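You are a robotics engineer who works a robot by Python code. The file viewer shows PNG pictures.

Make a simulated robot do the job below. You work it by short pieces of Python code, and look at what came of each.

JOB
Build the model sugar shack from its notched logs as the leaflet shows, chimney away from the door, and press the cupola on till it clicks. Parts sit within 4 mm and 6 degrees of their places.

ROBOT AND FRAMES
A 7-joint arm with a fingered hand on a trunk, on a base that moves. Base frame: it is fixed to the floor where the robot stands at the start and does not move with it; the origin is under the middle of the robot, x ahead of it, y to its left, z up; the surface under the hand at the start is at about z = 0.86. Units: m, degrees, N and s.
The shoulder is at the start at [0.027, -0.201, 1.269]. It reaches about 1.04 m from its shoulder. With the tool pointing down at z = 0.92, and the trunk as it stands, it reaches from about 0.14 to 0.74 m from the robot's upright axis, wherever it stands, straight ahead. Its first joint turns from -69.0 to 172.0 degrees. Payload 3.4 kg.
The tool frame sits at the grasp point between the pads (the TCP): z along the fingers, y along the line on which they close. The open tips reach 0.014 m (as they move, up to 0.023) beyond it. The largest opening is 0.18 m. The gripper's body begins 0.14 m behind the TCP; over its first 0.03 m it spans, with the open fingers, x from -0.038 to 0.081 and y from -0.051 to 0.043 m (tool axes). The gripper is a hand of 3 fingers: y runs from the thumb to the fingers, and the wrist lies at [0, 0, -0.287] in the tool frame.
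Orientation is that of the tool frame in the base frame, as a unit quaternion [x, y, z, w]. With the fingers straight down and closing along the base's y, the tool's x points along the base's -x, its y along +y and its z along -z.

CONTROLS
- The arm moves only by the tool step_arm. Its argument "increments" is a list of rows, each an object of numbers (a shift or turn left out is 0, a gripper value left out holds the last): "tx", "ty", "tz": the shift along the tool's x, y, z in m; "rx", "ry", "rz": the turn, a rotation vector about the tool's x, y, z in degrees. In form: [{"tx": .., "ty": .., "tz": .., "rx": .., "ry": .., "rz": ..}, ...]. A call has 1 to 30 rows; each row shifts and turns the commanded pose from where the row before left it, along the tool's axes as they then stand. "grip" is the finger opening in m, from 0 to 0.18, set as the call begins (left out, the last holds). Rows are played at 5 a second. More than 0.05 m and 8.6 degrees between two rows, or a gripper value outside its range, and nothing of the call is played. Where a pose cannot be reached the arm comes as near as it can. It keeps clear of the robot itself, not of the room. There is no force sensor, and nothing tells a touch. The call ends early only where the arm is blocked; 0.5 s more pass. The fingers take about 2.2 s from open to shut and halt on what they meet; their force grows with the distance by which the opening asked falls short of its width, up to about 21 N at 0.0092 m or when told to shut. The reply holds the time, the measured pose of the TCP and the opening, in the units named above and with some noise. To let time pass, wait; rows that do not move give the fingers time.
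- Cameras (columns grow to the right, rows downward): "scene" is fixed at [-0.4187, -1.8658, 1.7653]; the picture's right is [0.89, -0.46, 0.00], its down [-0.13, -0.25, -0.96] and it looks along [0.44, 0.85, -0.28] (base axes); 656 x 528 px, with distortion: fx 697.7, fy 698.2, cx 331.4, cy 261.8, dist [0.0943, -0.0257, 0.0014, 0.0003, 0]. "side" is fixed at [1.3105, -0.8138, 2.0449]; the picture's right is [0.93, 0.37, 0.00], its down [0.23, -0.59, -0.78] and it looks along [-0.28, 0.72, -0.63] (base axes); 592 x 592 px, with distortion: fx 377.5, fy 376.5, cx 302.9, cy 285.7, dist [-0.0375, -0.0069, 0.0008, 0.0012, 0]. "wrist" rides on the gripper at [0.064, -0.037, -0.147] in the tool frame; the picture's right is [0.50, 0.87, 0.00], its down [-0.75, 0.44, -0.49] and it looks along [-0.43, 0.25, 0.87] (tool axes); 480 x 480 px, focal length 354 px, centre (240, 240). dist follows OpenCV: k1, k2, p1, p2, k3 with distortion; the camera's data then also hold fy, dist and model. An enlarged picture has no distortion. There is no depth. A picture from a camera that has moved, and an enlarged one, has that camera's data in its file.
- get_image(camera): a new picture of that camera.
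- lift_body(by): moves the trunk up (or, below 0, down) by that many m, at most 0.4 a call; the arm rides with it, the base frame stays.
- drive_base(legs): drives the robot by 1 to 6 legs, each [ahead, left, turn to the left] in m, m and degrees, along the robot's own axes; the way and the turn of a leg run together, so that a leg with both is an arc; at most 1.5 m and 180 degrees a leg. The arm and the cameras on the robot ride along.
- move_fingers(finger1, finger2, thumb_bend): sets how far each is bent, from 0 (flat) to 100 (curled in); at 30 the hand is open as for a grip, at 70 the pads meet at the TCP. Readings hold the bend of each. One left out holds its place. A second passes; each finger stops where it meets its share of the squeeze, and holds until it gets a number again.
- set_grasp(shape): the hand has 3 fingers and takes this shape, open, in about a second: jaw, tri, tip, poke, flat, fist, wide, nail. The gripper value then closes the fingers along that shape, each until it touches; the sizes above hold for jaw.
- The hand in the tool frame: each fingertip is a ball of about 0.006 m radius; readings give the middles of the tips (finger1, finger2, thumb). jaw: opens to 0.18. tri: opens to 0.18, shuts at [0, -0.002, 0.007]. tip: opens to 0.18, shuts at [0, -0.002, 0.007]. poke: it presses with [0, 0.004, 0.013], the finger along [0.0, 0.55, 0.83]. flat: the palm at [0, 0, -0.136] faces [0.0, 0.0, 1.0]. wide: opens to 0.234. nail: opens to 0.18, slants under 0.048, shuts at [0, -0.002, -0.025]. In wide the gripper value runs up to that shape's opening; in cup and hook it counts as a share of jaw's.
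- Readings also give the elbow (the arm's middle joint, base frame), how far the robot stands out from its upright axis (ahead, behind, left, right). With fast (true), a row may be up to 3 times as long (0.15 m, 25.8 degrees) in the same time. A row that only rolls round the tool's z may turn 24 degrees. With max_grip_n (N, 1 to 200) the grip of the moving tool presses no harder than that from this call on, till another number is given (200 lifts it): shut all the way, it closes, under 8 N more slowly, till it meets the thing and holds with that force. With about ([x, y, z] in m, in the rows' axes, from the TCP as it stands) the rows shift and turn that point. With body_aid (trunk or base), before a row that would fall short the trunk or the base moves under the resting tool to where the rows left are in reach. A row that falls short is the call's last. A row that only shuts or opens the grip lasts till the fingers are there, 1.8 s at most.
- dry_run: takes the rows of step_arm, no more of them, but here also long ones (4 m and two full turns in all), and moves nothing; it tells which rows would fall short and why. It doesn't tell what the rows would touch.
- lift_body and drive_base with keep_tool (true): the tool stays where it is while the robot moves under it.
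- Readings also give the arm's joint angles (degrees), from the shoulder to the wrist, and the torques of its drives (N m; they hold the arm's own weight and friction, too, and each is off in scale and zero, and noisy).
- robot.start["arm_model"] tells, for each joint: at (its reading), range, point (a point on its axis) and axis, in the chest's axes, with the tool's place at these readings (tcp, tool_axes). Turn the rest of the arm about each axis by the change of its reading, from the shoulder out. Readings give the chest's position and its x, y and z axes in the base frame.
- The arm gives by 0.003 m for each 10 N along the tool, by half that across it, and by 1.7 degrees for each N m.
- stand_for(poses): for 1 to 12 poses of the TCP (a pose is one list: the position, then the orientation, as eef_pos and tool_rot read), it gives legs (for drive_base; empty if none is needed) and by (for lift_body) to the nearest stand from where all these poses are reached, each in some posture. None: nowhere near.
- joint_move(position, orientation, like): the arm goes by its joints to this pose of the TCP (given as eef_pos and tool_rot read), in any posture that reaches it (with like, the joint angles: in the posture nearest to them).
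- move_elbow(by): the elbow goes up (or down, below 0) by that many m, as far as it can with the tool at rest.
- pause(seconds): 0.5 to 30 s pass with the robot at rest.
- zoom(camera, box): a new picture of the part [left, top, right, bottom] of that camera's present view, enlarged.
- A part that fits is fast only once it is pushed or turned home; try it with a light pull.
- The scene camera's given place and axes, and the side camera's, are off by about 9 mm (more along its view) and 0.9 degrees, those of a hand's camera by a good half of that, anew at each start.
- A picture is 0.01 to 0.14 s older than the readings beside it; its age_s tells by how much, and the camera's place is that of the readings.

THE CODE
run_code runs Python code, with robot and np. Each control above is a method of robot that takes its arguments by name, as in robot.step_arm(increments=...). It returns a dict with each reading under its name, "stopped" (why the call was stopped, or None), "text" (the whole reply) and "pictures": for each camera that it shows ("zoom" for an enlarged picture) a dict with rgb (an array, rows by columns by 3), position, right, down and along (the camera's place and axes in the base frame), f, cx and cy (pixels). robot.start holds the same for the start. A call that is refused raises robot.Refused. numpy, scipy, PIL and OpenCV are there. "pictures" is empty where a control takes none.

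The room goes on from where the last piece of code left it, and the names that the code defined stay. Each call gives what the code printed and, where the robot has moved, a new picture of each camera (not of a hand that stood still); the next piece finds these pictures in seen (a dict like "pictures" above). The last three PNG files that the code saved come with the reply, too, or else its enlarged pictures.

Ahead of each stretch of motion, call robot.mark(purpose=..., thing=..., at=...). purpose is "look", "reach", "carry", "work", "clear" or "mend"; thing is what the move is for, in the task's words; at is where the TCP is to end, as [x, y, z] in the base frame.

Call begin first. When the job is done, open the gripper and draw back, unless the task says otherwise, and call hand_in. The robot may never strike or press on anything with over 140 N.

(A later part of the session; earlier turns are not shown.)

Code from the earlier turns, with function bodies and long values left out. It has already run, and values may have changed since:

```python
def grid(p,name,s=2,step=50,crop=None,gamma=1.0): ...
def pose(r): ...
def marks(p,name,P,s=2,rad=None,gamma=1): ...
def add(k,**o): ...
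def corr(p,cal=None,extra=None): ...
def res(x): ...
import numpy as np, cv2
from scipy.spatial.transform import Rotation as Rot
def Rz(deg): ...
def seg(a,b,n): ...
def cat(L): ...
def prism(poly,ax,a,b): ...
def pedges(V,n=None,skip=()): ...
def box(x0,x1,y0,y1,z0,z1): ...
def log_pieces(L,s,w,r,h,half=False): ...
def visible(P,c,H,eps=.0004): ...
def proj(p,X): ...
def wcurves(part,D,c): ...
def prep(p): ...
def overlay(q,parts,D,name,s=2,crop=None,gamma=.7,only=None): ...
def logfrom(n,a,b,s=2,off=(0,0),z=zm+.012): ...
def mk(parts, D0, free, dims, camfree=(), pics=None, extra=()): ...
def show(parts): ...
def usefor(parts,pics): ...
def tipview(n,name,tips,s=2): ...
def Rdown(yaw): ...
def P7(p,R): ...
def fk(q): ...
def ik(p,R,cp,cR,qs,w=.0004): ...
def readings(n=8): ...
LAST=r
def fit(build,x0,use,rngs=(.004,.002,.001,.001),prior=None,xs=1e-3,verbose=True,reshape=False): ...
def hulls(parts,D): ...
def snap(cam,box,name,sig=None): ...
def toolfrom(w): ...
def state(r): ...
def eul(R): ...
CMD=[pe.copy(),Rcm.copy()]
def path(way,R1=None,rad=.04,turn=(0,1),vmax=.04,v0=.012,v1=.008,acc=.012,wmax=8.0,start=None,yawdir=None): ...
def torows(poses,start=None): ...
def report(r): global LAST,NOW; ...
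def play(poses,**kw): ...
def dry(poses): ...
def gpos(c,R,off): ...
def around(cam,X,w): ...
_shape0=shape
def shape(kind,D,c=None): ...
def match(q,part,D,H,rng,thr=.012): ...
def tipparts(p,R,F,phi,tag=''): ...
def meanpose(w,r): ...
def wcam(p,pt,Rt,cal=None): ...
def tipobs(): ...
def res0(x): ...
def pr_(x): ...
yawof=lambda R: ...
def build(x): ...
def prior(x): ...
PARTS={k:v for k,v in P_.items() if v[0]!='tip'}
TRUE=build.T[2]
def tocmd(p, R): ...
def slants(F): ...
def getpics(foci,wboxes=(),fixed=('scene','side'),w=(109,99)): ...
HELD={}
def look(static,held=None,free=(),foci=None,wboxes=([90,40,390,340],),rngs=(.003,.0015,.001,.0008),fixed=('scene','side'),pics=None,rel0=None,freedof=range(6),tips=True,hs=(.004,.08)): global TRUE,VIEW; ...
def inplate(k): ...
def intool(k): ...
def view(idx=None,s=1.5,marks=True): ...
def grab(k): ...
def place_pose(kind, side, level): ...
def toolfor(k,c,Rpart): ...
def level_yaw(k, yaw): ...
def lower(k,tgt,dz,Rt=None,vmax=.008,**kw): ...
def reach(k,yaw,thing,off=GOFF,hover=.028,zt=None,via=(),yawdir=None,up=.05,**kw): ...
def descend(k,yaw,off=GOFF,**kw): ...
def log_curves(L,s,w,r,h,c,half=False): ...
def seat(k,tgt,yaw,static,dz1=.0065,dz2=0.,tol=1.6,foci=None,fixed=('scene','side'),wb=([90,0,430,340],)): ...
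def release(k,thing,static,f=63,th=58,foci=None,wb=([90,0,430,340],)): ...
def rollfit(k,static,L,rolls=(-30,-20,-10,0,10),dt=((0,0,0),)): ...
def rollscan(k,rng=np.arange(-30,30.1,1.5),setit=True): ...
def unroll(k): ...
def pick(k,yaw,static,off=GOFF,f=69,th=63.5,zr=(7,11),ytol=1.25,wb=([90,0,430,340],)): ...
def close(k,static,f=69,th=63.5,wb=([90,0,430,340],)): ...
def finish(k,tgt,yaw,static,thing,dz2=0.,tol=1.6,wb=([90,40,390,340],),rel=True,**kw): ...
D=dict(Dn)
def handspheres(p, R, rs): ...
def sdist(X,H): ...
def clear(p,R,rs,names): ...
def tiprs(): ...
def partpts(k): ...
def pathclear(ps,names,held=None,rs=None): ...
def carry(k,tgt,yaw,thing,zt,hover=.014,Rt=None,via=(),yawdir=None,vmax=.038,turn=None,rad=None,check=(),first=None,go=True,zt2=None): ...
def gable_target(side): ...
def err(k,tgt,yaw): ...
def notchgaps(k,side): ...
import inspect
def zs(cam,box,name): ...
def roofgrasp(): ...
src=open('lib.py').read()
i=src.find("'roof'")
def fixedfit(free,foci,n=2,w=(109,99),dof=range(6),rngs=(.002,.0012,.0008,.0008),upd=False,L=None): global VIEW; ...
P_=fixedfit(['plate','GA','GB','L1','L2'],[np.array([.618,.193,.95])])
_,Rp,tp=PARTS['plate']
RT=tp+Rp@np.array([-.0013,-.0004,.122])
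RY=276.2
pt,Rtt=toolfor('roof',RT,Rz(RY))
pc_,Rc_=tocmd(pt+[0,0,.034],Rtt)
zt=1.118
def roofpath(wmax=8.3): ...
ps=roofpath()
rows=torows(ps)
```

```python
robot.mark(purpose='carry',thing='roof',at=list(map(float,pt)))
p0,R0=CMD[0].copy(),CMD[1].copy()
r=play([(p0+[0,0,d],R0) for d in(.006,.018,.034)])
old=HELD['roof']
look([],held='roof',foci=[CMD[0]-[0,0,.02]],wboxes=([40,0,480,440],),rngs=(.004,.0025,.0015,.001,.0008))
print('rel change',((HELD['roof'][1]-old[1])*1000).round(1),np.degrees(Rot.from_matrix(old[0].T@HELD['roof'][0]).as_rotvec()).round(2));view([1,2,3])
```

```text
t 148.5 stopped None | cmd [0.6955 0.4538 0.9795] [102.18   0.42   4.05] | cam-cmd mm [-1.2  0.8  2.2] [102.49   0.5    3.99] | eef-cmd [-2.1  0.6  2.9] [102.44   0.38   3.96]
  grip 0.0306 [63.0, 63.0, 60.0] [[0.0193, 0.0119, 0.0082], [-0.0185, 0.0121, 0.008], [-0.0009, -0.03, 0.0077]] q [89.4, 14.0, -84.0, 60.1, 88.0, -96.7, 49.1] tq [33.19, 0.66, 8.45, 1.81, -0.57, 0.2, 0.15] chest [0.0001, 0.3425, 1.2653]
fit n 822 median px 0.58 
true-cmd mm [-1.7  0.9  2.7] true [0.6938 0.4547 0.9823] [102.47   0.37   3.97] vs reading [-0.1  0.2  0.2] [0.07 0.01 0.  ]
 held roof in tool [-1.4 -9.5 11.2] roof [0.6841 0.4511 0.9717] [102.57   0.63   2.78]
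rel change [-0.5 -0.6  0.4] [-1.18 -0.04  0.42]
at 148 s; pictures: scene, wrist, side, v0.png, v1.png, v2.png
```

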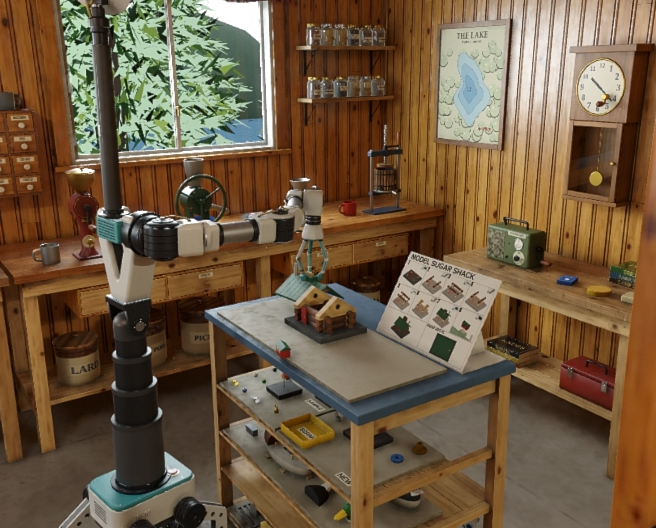

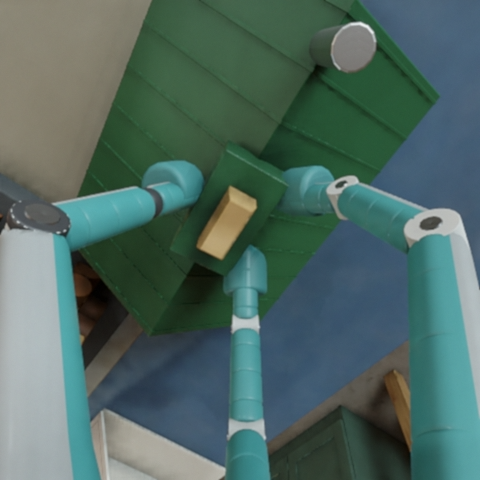

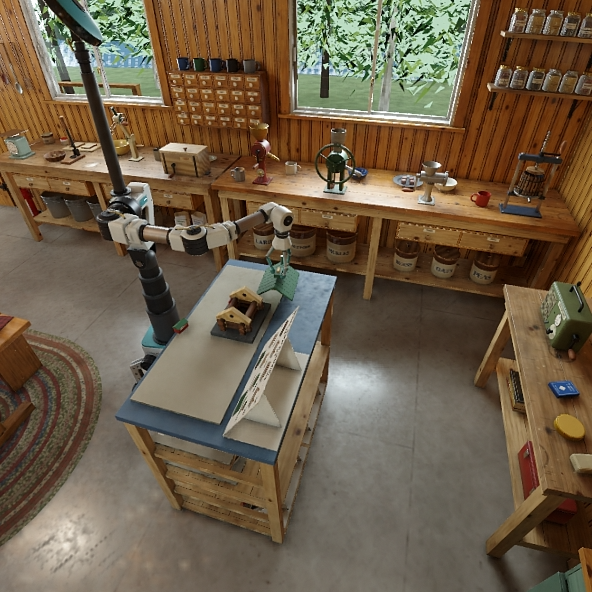

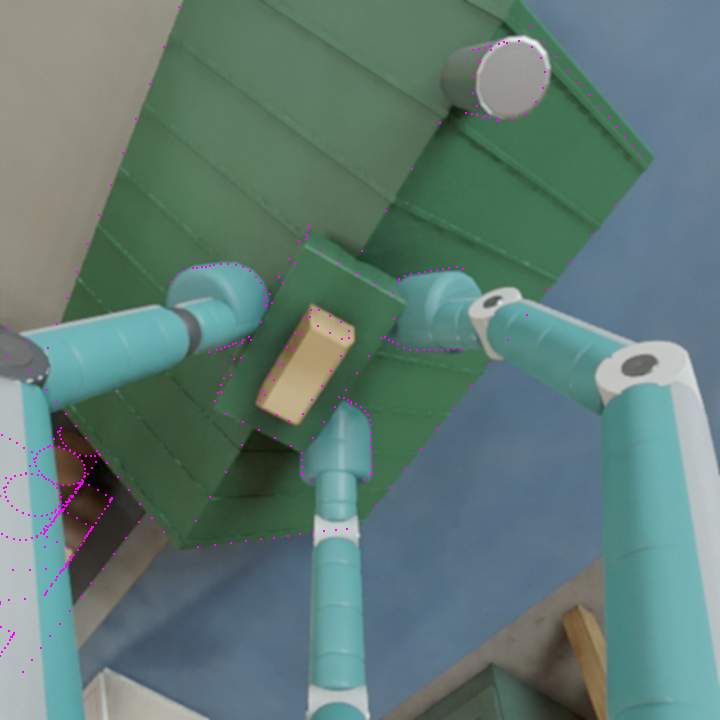

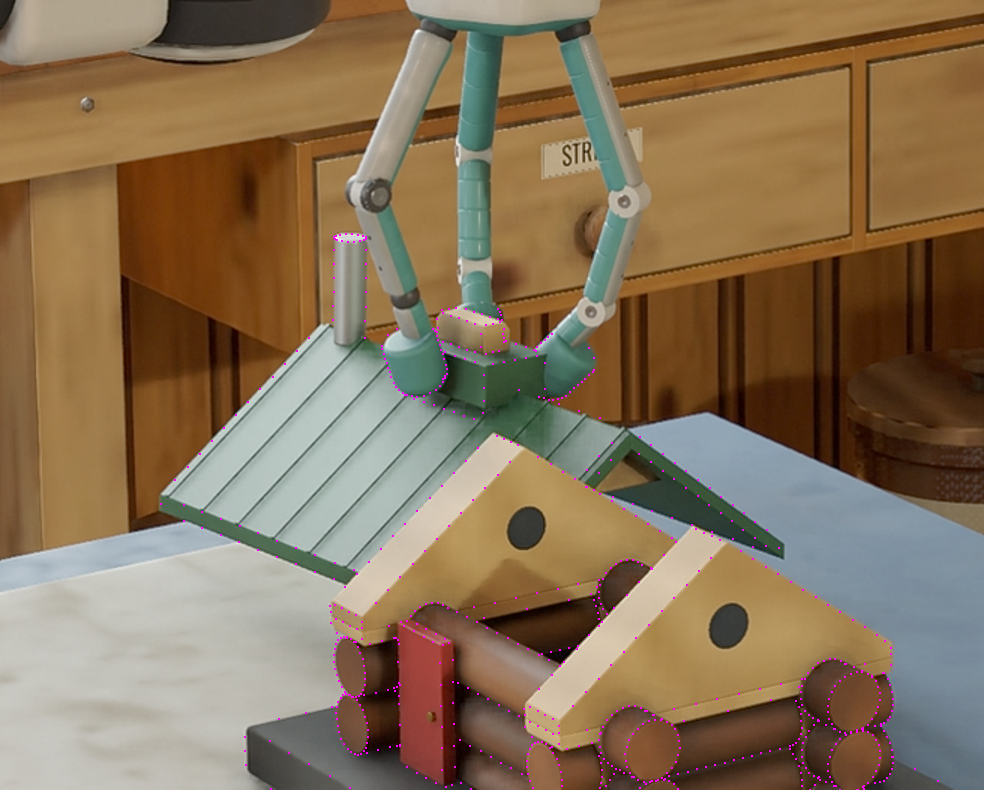

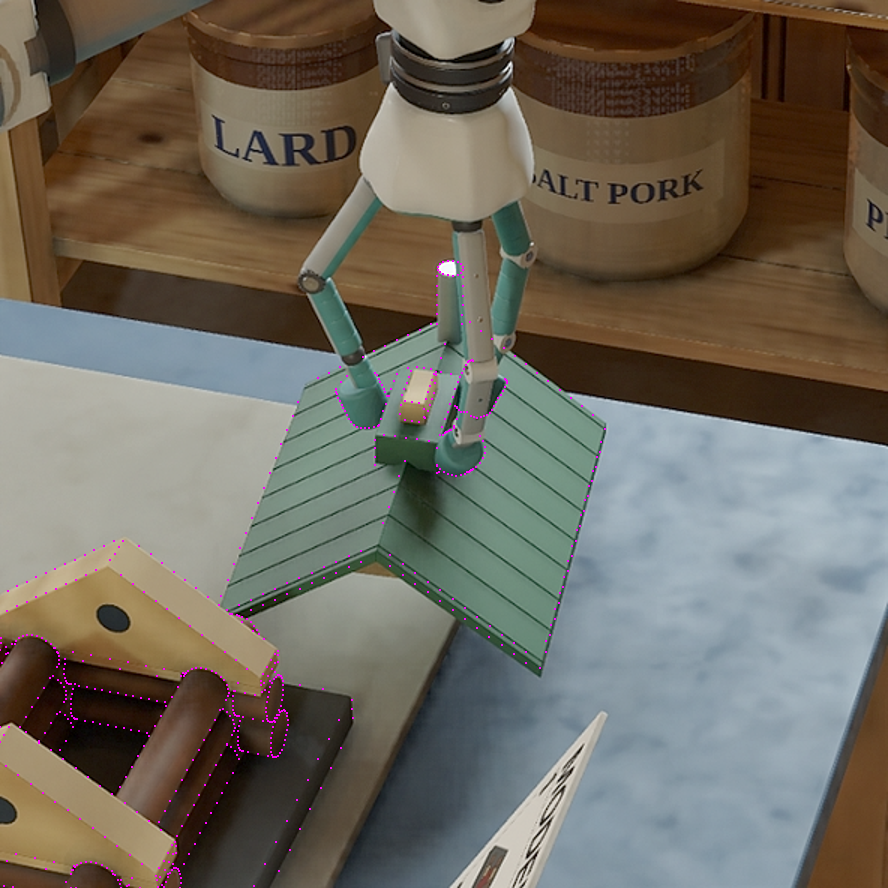

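```python
pt,Rtt=toolfor('roof',RT,Rz(RY));pc_,Rc_=tocmd(pt+[0,0,.035],Rtt);print(pt,eul(Rtt),pc_)
ps=path([np.r_[CMD[0][:2],zt],np.r_[pc_[:2],zt],pc_],Rc_,rad=[.07,.04],turn=[.002,.07],v0=.006,v1=.007,acc=.008,vmax=.034,wmax=7.8,yawdir=1)
rows=torows(ps);print([round(float(np.linalg.norm([r['rx'],r['ry'],r['rz']])),1) for r in rows])
pathclear(ps,['GA','GB','L1','L2','plate'],held='roof')
t=dry(ps)
assert 'every row is in reach' in t and len(ps)<=30
r=play(ps)
old=HELD['roof']
look([],held='roof',foci=[CMD[0]-[0,0,.04]],wboxes=([40,0,480,440],),rngs=(.004,.0025,.0015,.001,.0008))
print('rel change',((HELD['roof'][1]-old[1])*1000).round(1),np.degrees(Rot.from_matrix(old[0].T@HELD['roof'][0]).as_rotvec()).round(2));err('roof',RT,RY);view([1,2,3])
```

```text
[0.6083 0.1911 1.0251] [-83.8962  -0.265    1.184 ] [0.61   0.1902 1.0573]
[2.1, 5.5, 7.7, 7.7, 7.7, 7.7, 7.7, 7.7, 7.7, 7.7, 7.7, 7.7, 7.7, 7.7, 7.7, 7.7, 7.7, 7.7, 7.7, 7.7, 7.7, 7.7, 7.7, 4.0, 0.0, 0.0, 0.0]
clearance mm (links, cups, held): {'GA': [42.1, 38.3, 26.6], 'GB': [44.2, 40.3, 27.4], 'L1': [97.0, 89.8, 41.6], 'L2': [98.0, 93.9, 18.0], 'plate': [96.1, 90.2, 23.4]}
27 rows; dry: every row is in reach
fingertips at the last pose, as now bent (base frame): [[0.599, 0.169, 1.051], [0.595, 0.207, 1.05], [0.639, 0.192, 1.051]]
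t 154.3 stopped None | cmd [0.61   0.1902 1.0573] [-84.19  -0.23   1.27] | cam-cmd mm [-0.6 -2.1  1.2] [-84.14   0.     1.12] | eef-cmd [-1.4 -1.   1.3] [-84.16  -0.06   1.13]
  grip 0.0303 [63.0, 63.0, 60.0] [[0.0191, 0.0114, 0.0072], [-0.0183, 0.0117, 0.0068], [-0.0009, -0.03, 0.0077]] q [95.2, 59.1, -82.5, 109.2, 94.1, -99.1, -119.9] tq [22.01, 0.03, 9.36, 1.42, -0.88, 0.48, 0.29] chest [-0.0009, 0.3398, 1.267]
fit n 835 median px 0.6 
true-cmd mm [-0.7 -1.7  1.1] true [0.6093 0.1885 1.0584] [-84.14  -0.03   1.13] vs reading [ 0.3 -0.1 -0.2] [-0.   -0.    0.01]
 held roof in tool [-0.5 -9.3 10.8] roof [0.6187 0.19   1.0477] [-83.75   0.24  -0.19]
rel change [ 0.9  0.2 -0.4] [-0.13  0.01  0.3 ]
err [ 0.54 -3.56 33.68] yaw 0.05 (array([ -0.8,  -4. , 155.7]), array([-89.76,   0.24,  -0.19]))
at 154 s; pictures: scene, wrist, side, v0.png, v1.png, v2.png
```

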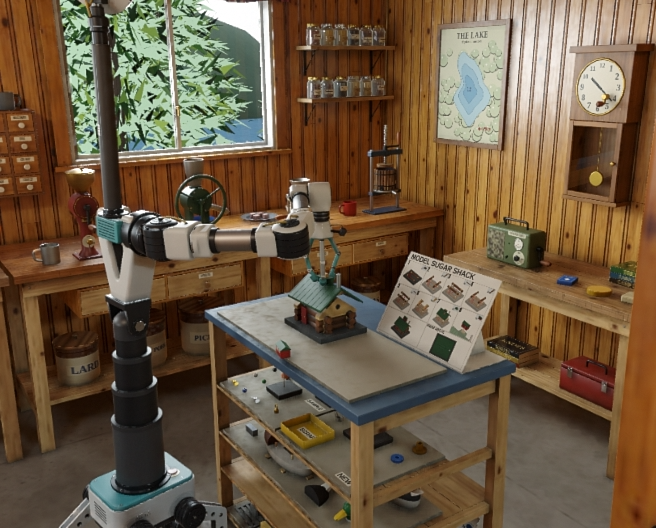

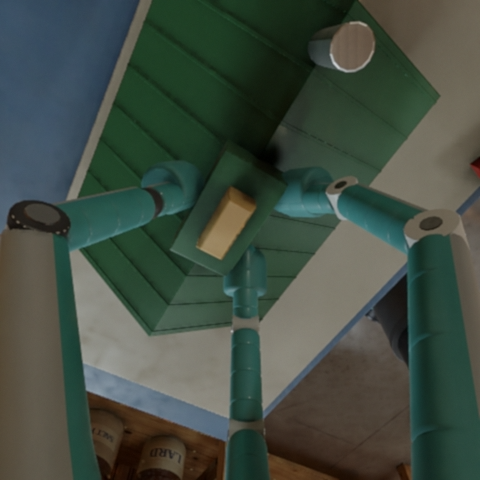

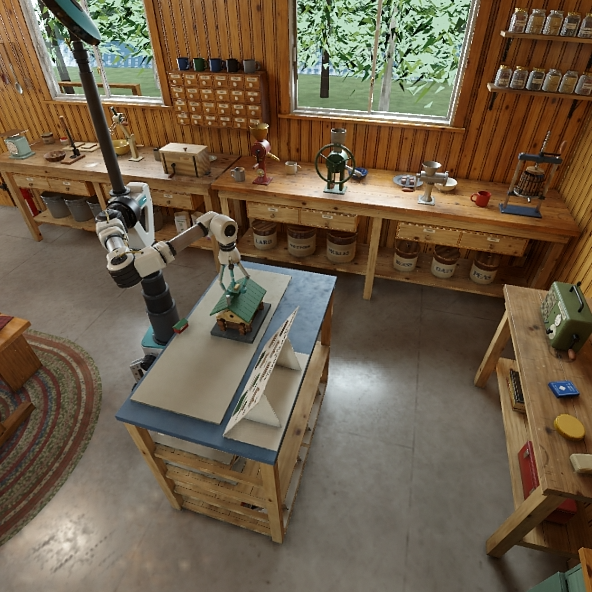

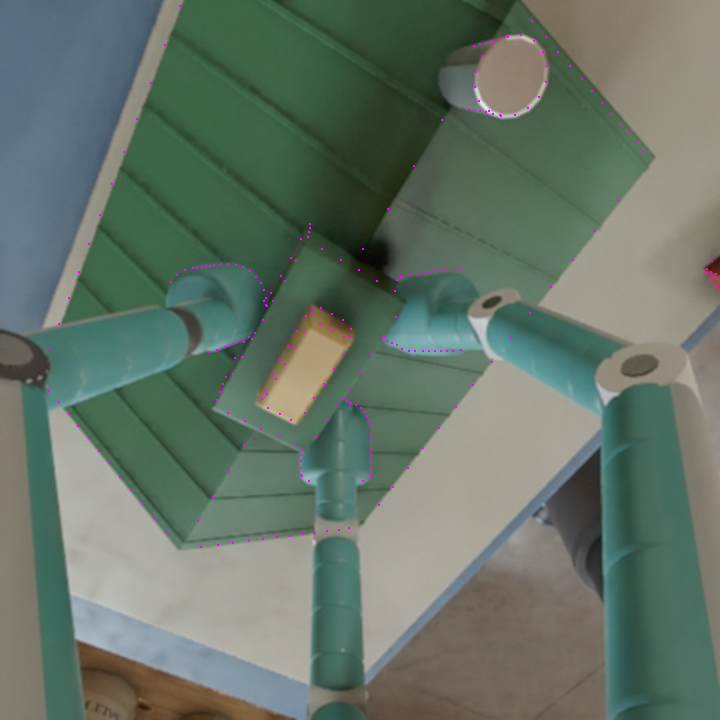

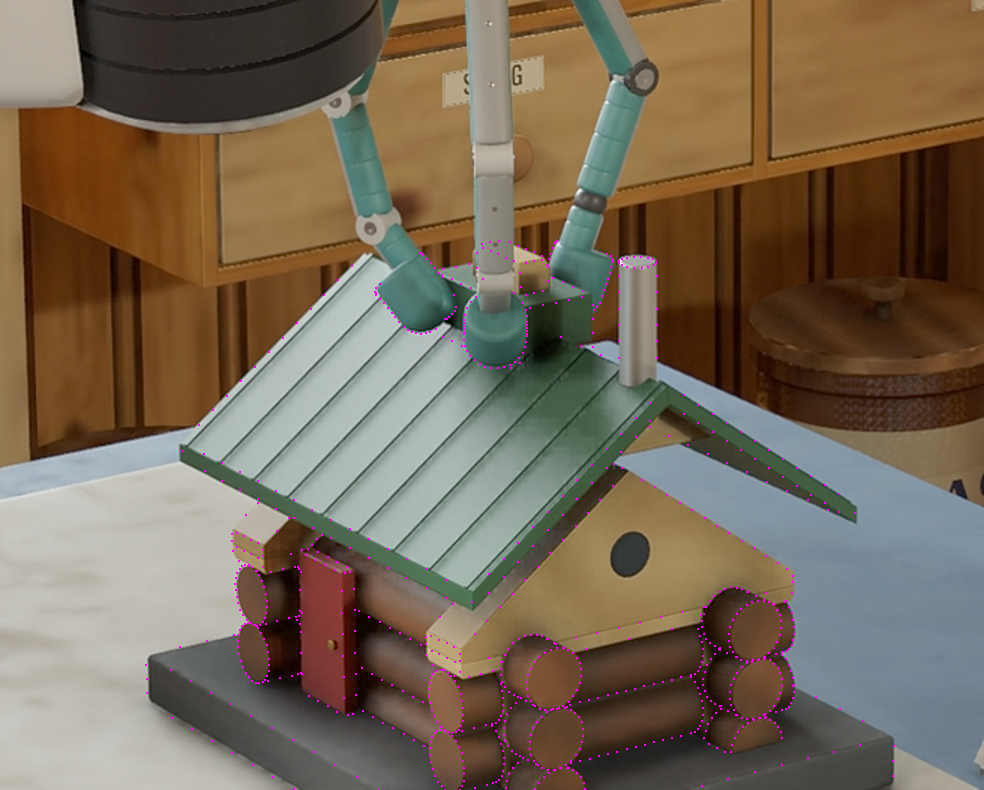

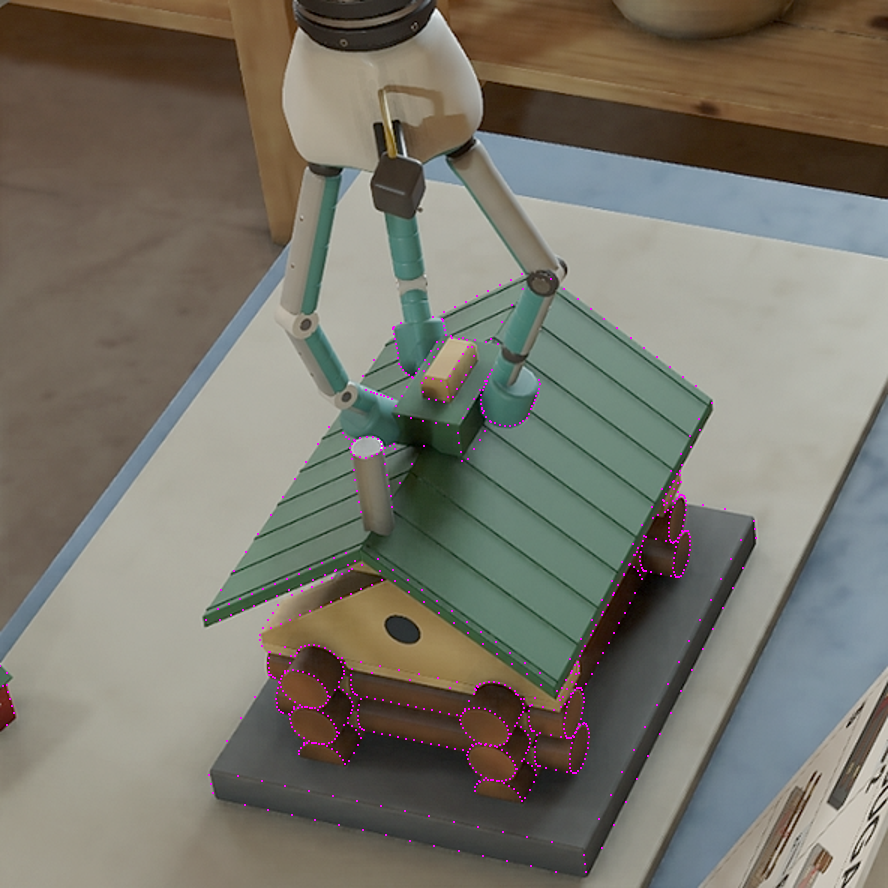

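```python
def dimfit(k,keys,L,wrist=True,rngs=(.002,.0015,.001,.0008),sg=.003,upd=False):
    global VIEW
    Cm={str(i):(wcam(q,*TRUE) if q['cam']=='wrist' else corr(q)) for i,q in enumerate(L)}
    def build(x):
        P=dict(PARTS);P[k]=(PARTS[k][0],PARTS[k][1]@Rot.from_rotvec(x[3:6]).as_matrix(),PARTS[k][2]+x[:3])
        P.update(tipparts(*TRUE,LAST['fingertips'],slants(LAST['fingertips'])))
        D2=dict(D)
        for a,v in zip(keys,x[6:]): D2[a]=D[a]+v
        return P,D2,Cm
    sig=np.r_[[.004]*3,[.08]*3,[sg]*len(keys)]
    x,s=fit(build,np.zeros(6+len(keys)),[(c,k) for c,q in zip(Cm,L) if wrist or q['cam']!='wrist'],rngs=rngs,prior=lambda x:2*x/sig)
    P,D2,_=build(x);_,Rp,tp=P['plate']
    print((Rp.T@(P[k][2]-tp)*1000).round(1),Rot.from_matrix(Rp.T@P[k][1]).as_euler('ZYX',degrees=True).round(2),{a:round(float(D2[a])*1000,1) for a in keys})
    return P,D2,Cm
X0=PARTS['roof'][2]-[0,0,.03]
Lh=getpics([X0,X0],wboxes=([40,0,480,440],))
keys=['rl','rw','rd','rt','bl','bw','bh','kl','kw','kh','mx','mr','mh']
P2,D2,Cm=dimfit('roof',keys,Lh,wrist=False)
P3,D3,Cm=dimfit('roof',keys,Lh,wrist=True)
overlay(Cm['2'],P2,D2,'v0',s=2.5,crop=(100,130,600,470),only=['roof']);overlay(Cm['3'],P2,D2,'v1',s=3,crop=(120,160,500,490),only=['roof'])
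```

```text
fit n 746 median px 0.44 {'2:roof': 178, '3:roof': 192, '4:roof': 178, '5:roof': 198}
[ -1.   -3.5 155.5] [-89.49   0.13  -0.16] {'rl': 206.7, 'rw': 172.5, 'rd': 63.4, 'rt': 7.2, 'bl': 60.0, 'bw': 32.9, 'bh': 12.6, 'kl': 30.2, 'kw': 12.4, 'kh': 12.5, 'mx': 84.2, 'mr': 6.9, 'mh': 42.2}
fit n 1052 median px 0.58 {'0:roof': 148, '1:roof': 150, '2:roof': 176, '3:roof': 199, '4:roof': 176, '5:roof': 203}
[ -0.8  -3.9 155.6] [-89.7    0.18  -0.18] {'rl': 206.7, 'rw': 172.5, 'rd': 63.4, 'rt': 7.2, 'bl': 60.0, 'bw': 32.9, 'bh': 12.6, 'kl': 30.2, 'kw': 12.4, 'kh': 12.5, 'mx': 84.2, 'mr': 6.9, 'mh': 42.2}
at 154 s; pictures: v0.png, v1.png
```

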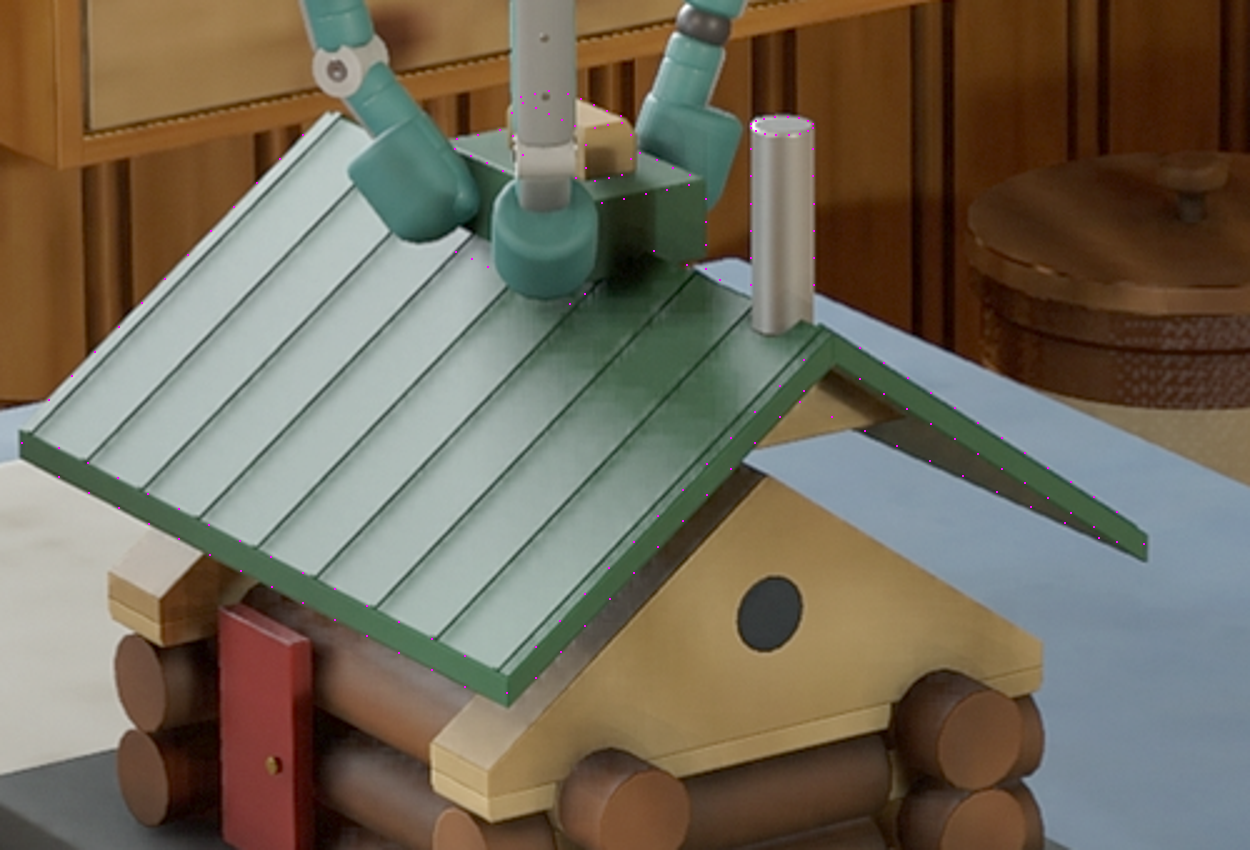

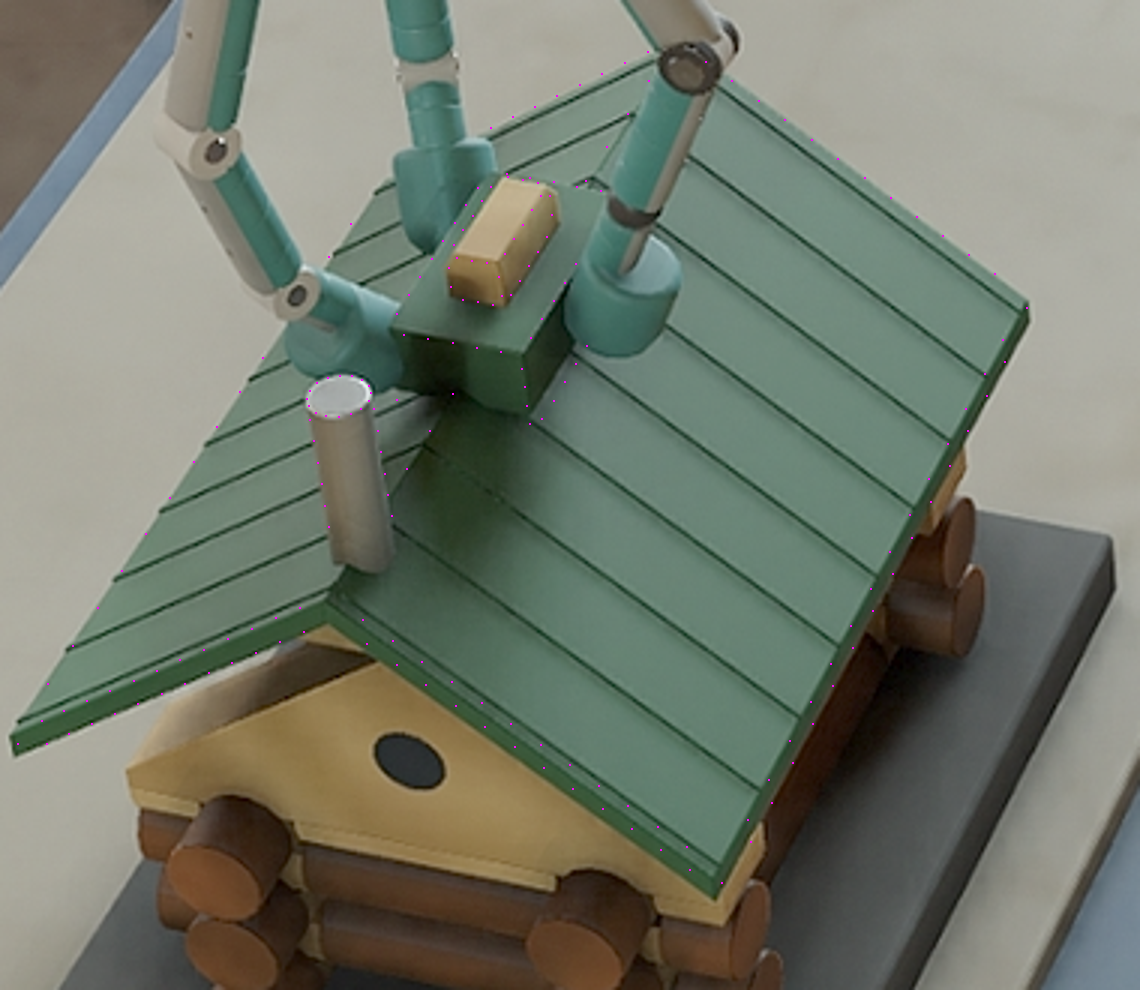

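```python
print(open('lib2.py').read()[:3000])
print(_shape0, _shape0.__code__.co_filename, wcurves.__code__.co_filename, shape.__code__.co_filename, fit.__code__.co_filename, hulls.__code__.co_filename)
D9=dict(D);D9['rl']=.3;print(np.abs(shape('roof',D9)[0]).max(0))
i=src.find('def match');print(src[i:i+1800])
```

```text
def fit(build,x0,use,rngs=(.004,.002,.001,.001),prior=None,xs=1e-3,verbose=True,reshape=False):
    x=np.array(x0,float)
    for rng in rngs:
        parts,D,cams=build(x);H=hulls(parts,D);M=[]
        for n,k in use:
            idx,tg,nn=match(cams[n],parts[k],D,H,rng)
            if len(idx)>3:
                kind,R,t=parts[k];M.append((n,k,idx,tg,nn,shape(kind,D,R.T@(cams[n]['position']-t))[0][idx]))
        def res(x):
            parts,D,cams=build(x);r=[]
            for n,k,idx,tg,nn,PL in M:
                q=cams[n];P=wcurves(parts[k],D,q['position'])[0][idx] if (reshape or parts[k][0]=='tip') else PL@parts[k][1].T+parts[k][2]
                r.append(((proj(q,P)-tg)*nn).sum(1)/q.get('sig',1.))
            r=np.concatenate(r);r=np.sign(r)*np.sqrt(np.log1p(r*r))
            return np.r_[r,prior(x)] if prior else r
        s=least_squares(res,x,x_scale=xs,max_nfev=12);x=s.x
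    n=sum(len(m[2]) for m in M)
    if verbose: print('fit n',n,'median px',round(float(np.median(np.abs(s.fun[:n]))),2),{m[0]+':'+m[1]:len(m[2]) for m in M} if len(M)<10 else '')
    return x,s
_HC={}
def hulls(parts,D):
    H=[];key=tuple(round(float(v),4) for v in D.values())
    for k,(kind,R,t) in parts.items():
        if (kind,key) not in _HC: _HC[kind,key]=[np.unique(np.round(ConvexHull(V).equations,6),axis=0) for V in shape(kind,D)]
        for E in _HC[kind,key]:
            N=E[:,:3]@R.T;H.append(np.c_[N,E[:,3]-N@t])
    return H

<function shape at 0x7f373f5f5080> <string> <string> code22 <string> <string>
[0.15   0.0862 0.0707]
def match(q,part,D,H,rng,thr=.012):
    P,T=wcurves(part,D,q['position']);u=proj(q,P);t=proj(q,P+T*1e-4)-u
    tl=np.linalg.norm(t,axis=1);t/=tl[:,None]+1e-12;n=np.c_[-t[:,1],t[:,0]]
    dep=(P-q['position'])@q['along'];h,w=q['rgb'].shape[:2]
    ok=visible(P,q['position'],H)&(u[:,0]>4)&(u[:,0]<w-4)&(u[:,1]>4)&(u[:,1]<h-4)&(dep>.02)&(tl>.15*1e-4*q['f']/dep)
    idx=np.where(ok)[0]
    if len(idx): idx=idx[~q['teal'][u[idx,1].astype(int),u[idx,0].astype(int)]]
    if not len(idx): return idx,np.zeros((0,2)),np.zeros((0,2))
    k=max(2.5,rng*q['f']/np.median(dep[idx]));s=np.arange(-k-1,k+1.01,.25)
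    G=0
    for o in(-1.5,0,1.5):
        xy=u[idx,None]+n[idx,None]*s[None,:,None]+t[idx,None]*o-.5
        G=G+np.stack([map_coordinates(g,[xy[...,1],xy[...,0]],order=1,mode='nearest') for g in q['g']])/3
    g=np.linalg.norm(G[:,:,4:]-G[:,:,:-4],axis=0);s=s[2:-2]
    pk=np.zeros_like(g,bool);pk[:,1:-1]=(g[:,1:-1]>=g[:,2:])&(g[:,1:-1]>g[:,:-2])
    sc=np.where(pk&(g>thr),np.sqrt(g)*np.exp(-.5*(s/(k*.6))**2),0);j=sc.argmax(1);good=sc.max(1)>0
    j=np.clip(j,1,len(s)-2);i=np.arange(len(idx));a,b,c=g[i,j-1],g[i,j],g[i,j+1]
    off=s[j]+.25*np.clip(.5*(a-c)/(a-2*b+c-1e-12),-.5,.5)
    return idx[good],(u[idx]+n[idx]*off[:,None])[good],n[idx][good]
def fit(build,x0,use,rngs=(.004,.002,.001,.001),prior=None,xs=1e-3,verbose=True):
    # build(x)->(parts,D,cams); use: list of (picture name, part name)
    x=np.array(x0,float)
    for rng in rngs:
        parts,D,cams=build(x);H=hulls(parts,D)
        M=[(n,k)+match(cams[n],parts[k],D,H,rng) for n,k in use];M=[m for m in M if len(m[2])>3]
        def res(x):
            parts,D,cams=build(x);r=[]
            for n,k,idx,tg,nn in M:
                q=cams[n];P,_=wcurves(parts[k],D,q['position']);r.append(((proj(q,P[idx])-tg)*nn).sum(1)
at 154 s; pictures: none, as the robot has not moved
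```

```python
def dimfit(k,keys,L,wrist=True,rngs=(.002,.0012,.0008),sg=.003,init={},x0=None):
    Cm={str(i):(wcam(q,*TRUE) if q['cam']=='wrist' else corr(q)) for i,q in enumerate(L)}
    TP=tipparts(*TRUE,LAST['fingertips'],slants(LAST['fingertips']))
    def build(x):
        P={k:(PARTS[k][0],PARTS[k][1]@Rot.from_rotvec(x[3:6]).as_matrix(),PARTS[k][2]+x[:3])};P.update(TP)
        D2=dict(D)
        for a,v in zip(keys,x[6:]): D2[a]=init.get(a,D[a])+v
        return P,D2,Cm
    sig=np.r_[[.004]*3,[.08]*3,[sg]*len(keys)]
    x=np.zeros(6+len(keys))
    if x0 is not None: x[:3]=x0
    x,s=fit(build,x,[(c,k) for c,q in zip(Cm,L) if wrist or q['cam']!='wrist'],rngs=rngs,prior=lambda x:2*x/sig,reshape=True)
    P,D2,_=build(x);_,Rp,tp=PARTS['plate']
    print((Rp.T@(P[k][2]-tp)*1000).round(1),Rot.from_matrix(Rp.T@P[k][1]).as_euler('ZYX',degrees=True).round(2),{a:round(float(D2[a])*1000,1) for a in keys})
    return P,D2,Cm
P2,D2,Cm=dimfit('roof',keys,Lh[:4],wrist=False,init={'rl':.210},x0=[0,-.0015,0])
P3,D3,Cm=dimfit('roof',keys,Lh[:4],wrist=True,init={'rl':.210},x0=[0,-.0015,0])
overlay(Cm['2'],P3,D3,'v0',s=2.5,crop=(100,130,600,470),only=['roof']);overlay(Cm['3'],P3,D3,'v1',s=3,crop=(120,160,500,490),only=['roof']);overlay(Cm['1'],P3,D3,'v2',s=2,only=['roof'])
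```

```text
fit n 372 median px 0.3 {'2:roof': 173, '3:roof': 199}
[ -0.9  -3.2 154.8] [-89.75  -0.33  -0.41] {'rl': 210.0, 'rw': 172.3, 'rd': 63.0, 'rt': 7.4, 'bl': 59.5, 'bw': 33.2, 'bh': 13.5, 'kl': 29.3, 'kw': 11.5, 'kh': 12.3, 'mx': 85.0, 'mr': 7.0, 'mh': 42.5}
fit n 691 median px 0.34 {'0:roof': 155, '1:roof': 158, '2:roof': 179, '3:roof': 199}
[ -0.8  -3.3 155.1] [-89.79  -0.29  -0.36] {'rl': 210.0, 'rw': 172.3, 'rd': 63.3, 'rt': 7.4, 'bl': 58.6, 'bw': 33.5, 'bh': 13.2, 'kl': 30.8, 'kw': 12.7, 'kh': 12.2, 'mx': 85.5, 'mr': 6.8, 'mh': 42.7}
at 154 s; pictures: v0.png, v1.png, v2.png
```

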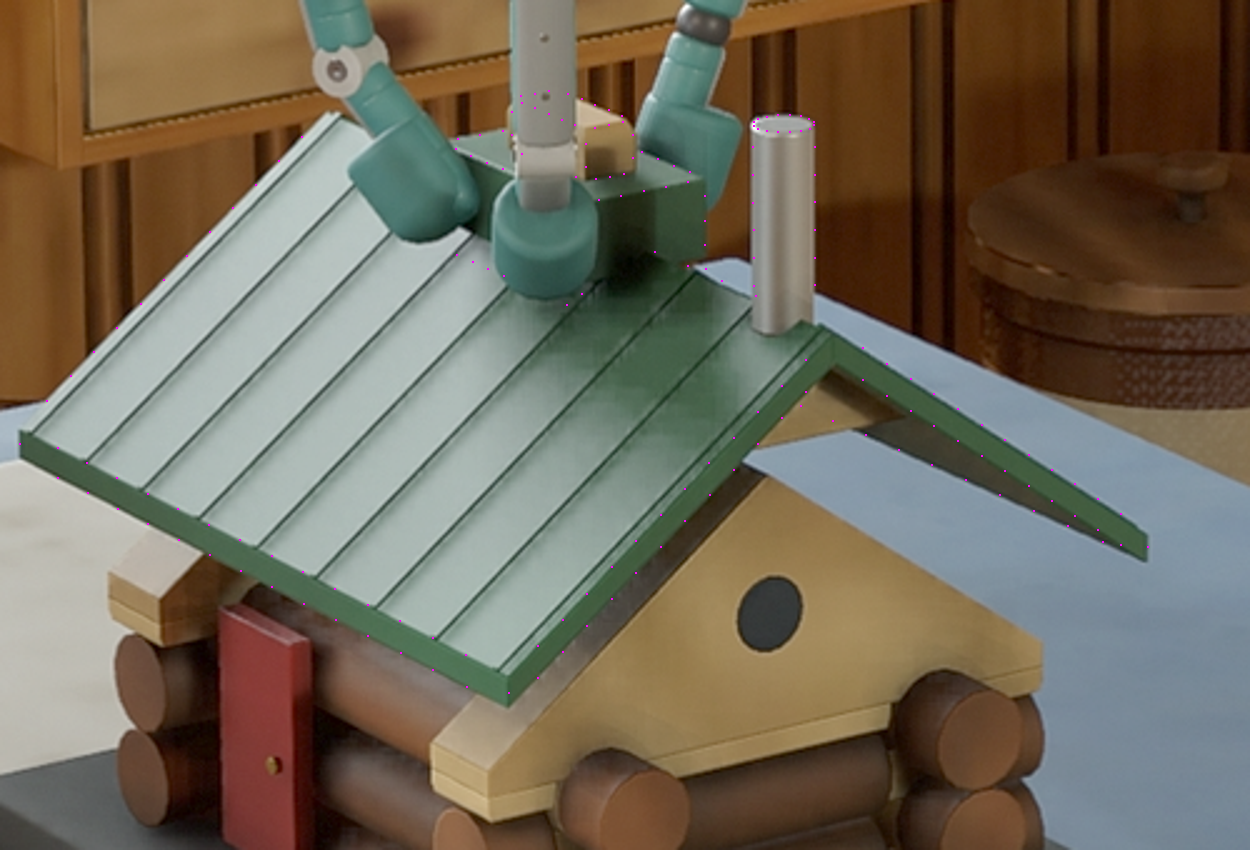

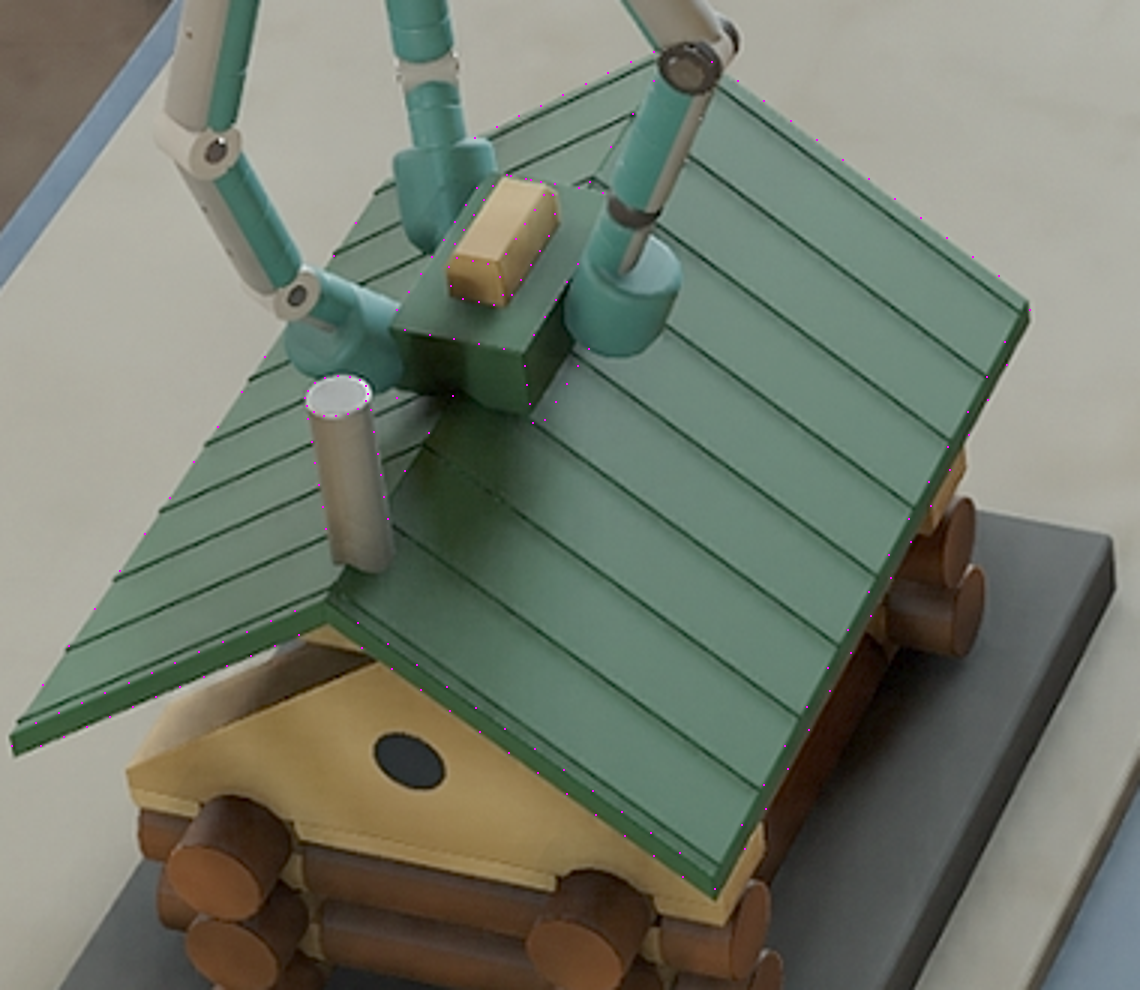

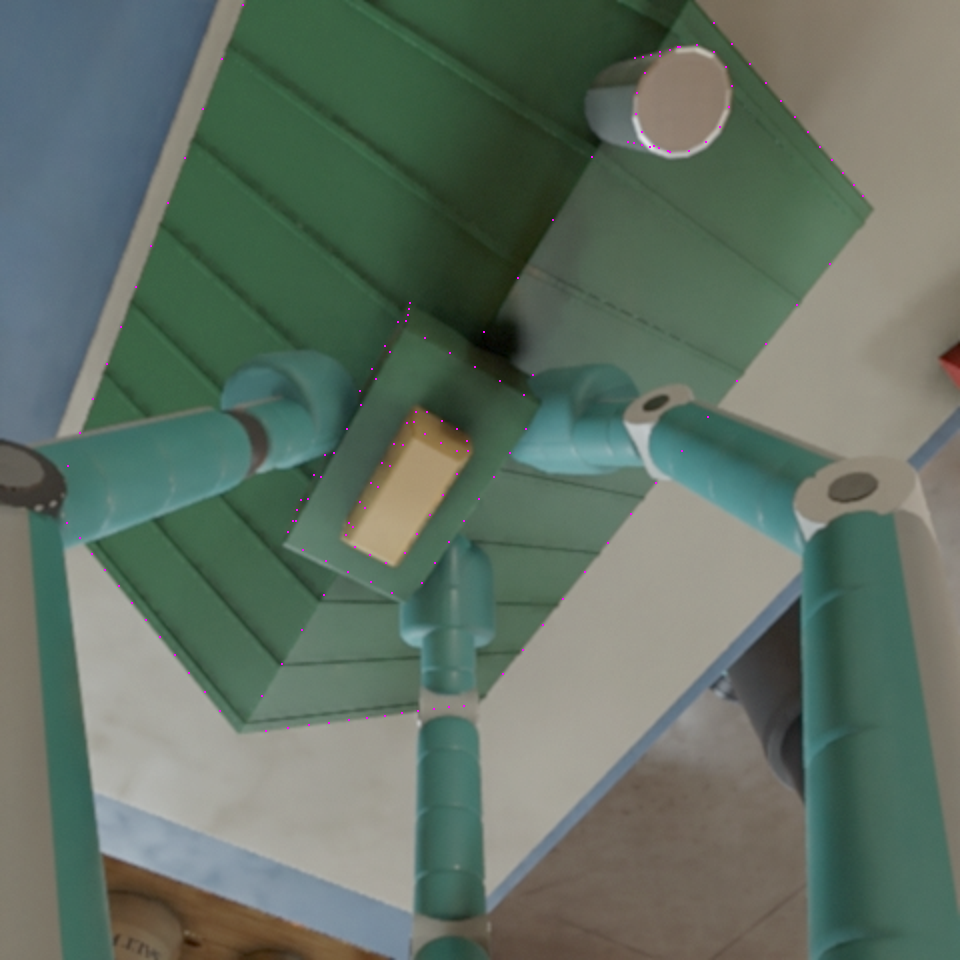

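```python
def rayof(q,u,v): 
    d=q['along']+q['right']*(u-q['cx'])/q['f']+q['down']*(v-q['cy'])/q['f'];return d/np.linalg.norm(d)
_,Rr,tr=P3['roof']
A=[];b_=[]
for q,pts,s,o in((Cm['2'],[(762,446),(895,421)],2.5,(100,130)),(Cm['3'],[(306,639),(368,653)],3,(120,160))):
    for u,v in pts:
        d=Rr.T@rayof(q,u/s+o[0],v/s+o[1]);c=Rr.T@(q['position']-tr)
        n=np.array([d[2],-d[0]]);n/=np.linalg.norm(n);A.append(n);b_.append(n@c[[0,2]])
sol=np.linalg.lstsq(np.array(A),np.array(b_),rcond=None);print('keel bottom outer edge x,z',sol[0]*1000,(np.array(A)@sol[0]-b_)*1000)
q=snap('scene',around('scene',tr+Rr@[.088,0,-.025],30),'z1');q2=snap('side',around('side',tr+Rr@[.088,0,-.025],24),'z2')
i=src.find("if kind=='cupola'");print(src[i:i+600]);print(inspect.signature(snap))
```

```text
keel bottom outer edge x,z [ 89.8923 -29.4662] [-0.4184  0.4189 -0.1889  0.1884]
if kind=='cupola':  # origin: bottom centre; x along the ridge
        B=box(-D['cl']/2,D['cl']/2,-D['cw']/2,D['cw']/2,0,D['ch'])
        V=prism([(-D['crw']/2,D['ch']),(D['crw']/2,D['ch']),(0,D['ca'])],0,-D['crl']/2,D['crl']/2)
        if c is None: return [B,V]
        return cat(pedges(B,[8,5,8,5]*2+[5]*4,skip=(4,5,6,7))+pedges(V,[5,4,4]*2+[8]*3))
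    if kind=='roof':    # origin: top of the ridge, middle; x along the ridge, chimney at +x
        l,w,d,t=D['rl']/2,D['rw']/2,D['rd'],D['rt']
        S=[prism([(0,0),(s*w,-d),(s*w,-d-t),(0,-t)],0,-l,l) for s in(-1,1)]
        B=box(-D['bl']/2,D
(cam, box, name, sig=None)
at 154 s; pictures: 657_zoom.png, 658_zoom.png
```

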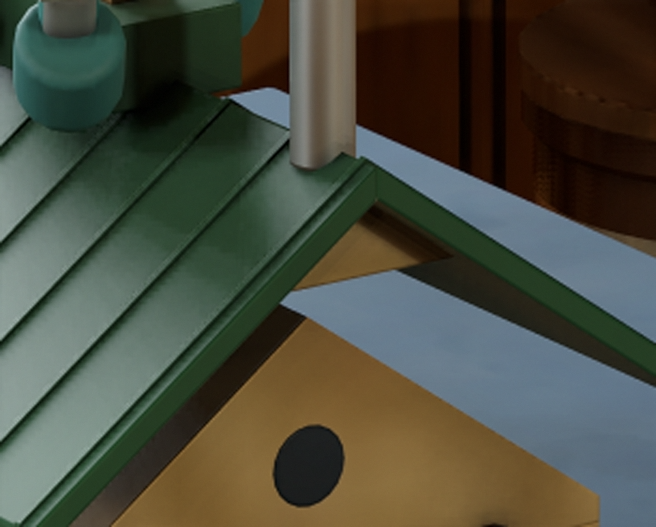

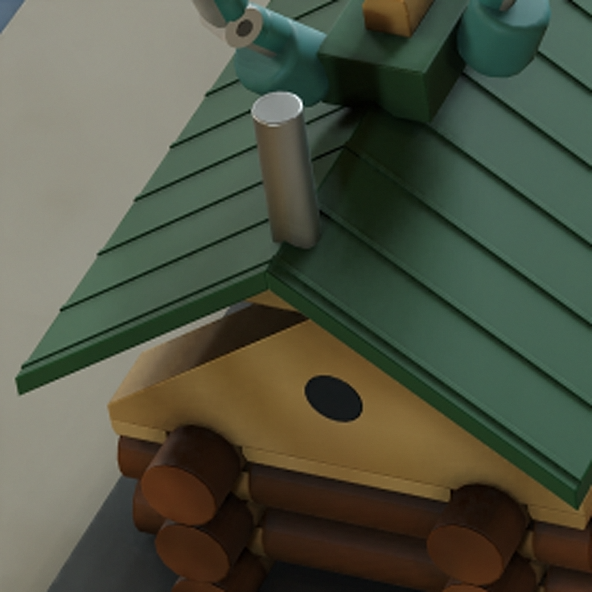

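```python
for a in keys: D[a]=D3[a]
D['bl']=.0595;D['rl']=.2097
_sh1=_shape0
def _shape0(kind,D,c=None):
    out=_sh1(kind,D,c)
    if kind!='roof' or c is None: return out
    P,T=out;P=P.copy()
    m=(np.abs(np.abs(P[:,1])-D['bw']/2)<1e-6)&(np.abs(P[:,0])<=D['bl']/2+1e-6)&(P[:,2]<-.004)
    P[m,2]=-.5   # the pedestal's lower edges are not modelled well: leave them out
    return P,T
PARTS['roof']=P3['roof'];grab('roof')
look([],held='roof',pics=Lh,rngs=(.0015,.001,.0008));err('roof',RT,RY)
RT=tp+Rp@np.array([-.0013,-.0003,.122])
lower('roof',RT,.025,Rt=Rz(RY),vmax=.006)
def lookroof(n=1):
    look([],held='roof',foci=[CMD[0]-[0,0,.04]]*n,wboxes=([40,0,480,440],),rngs=(.002,.0012,.0008,.0008));return err('roof',RT,RY)
lookroof(2);view([2,3])
```

```text
fit n 1353 median px 0.43 
true-cmd mm [-0.8 -1.6  1.2] true [0.6092 0.1886 1.0585] [-84.2   -0.02   1.08] vs reading [ 0.2 -0.1 -0.1] [ 0.01  0.05 -0.05]
 held roof in tool [-1.1 -9.2 11.5] roof [0.6185 0.1906 1.0471] [-83.77  -0.28  -0.37]
err [ 0.42 -2.91 33.09] yaw 0.03 (array([ -0.9,  -3.3, 155.1]), array([-89.78,  -0.28,  -0.37]))
t 155.1 stopped None | cmd [0.6092 0.1931 1.0492] [-84.22   0.06   1.64] | cam-cmd mm [-0.2 -2.1  0.2] [-84.07   0.13   1.76] | eef-cmd [-1.  -0.5  0.9] [-84.32   0.07   1.79]
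  grip 0.0303 [63.0, 63.0, 60.0] [[0.0191, 0.0114, 0.0072], [-0.0183, 0.0117, 0.0068], [-0.0009, -0.03, 0.0077]] q [94.4, 59.3, -82.7, 110.3, 93.1, -97.8, -119.2] tq [21.23, -0.04, 9.78, 2.42, -0.95, 0.42, 0.22] chest [-0.0008, 0.34, 1.267]
fit n 1386 median px 0.43 
true-cmd mm [-1.2 -0.8  1. ] true [0.6081 0.1923 1.0502] [-84.24   0.12   1.71] vs reading [-0.5  0.5  0.4] [ 0.02  0.07 -0.05]
 held roof in tool [-1.1 -9.2 11.5] roof [0.6174 0.1944 1.039 ] [-83.8   -0.14   0.23]
err [-0.26  0.84 24.92] yaw 0.0 (array([ -1.6,   0.5, 146.9]), array([-89.81,  -0.14,   0.23]))
at 155 s; pictures: scene, wrist, side, v0.png, v1.png
```

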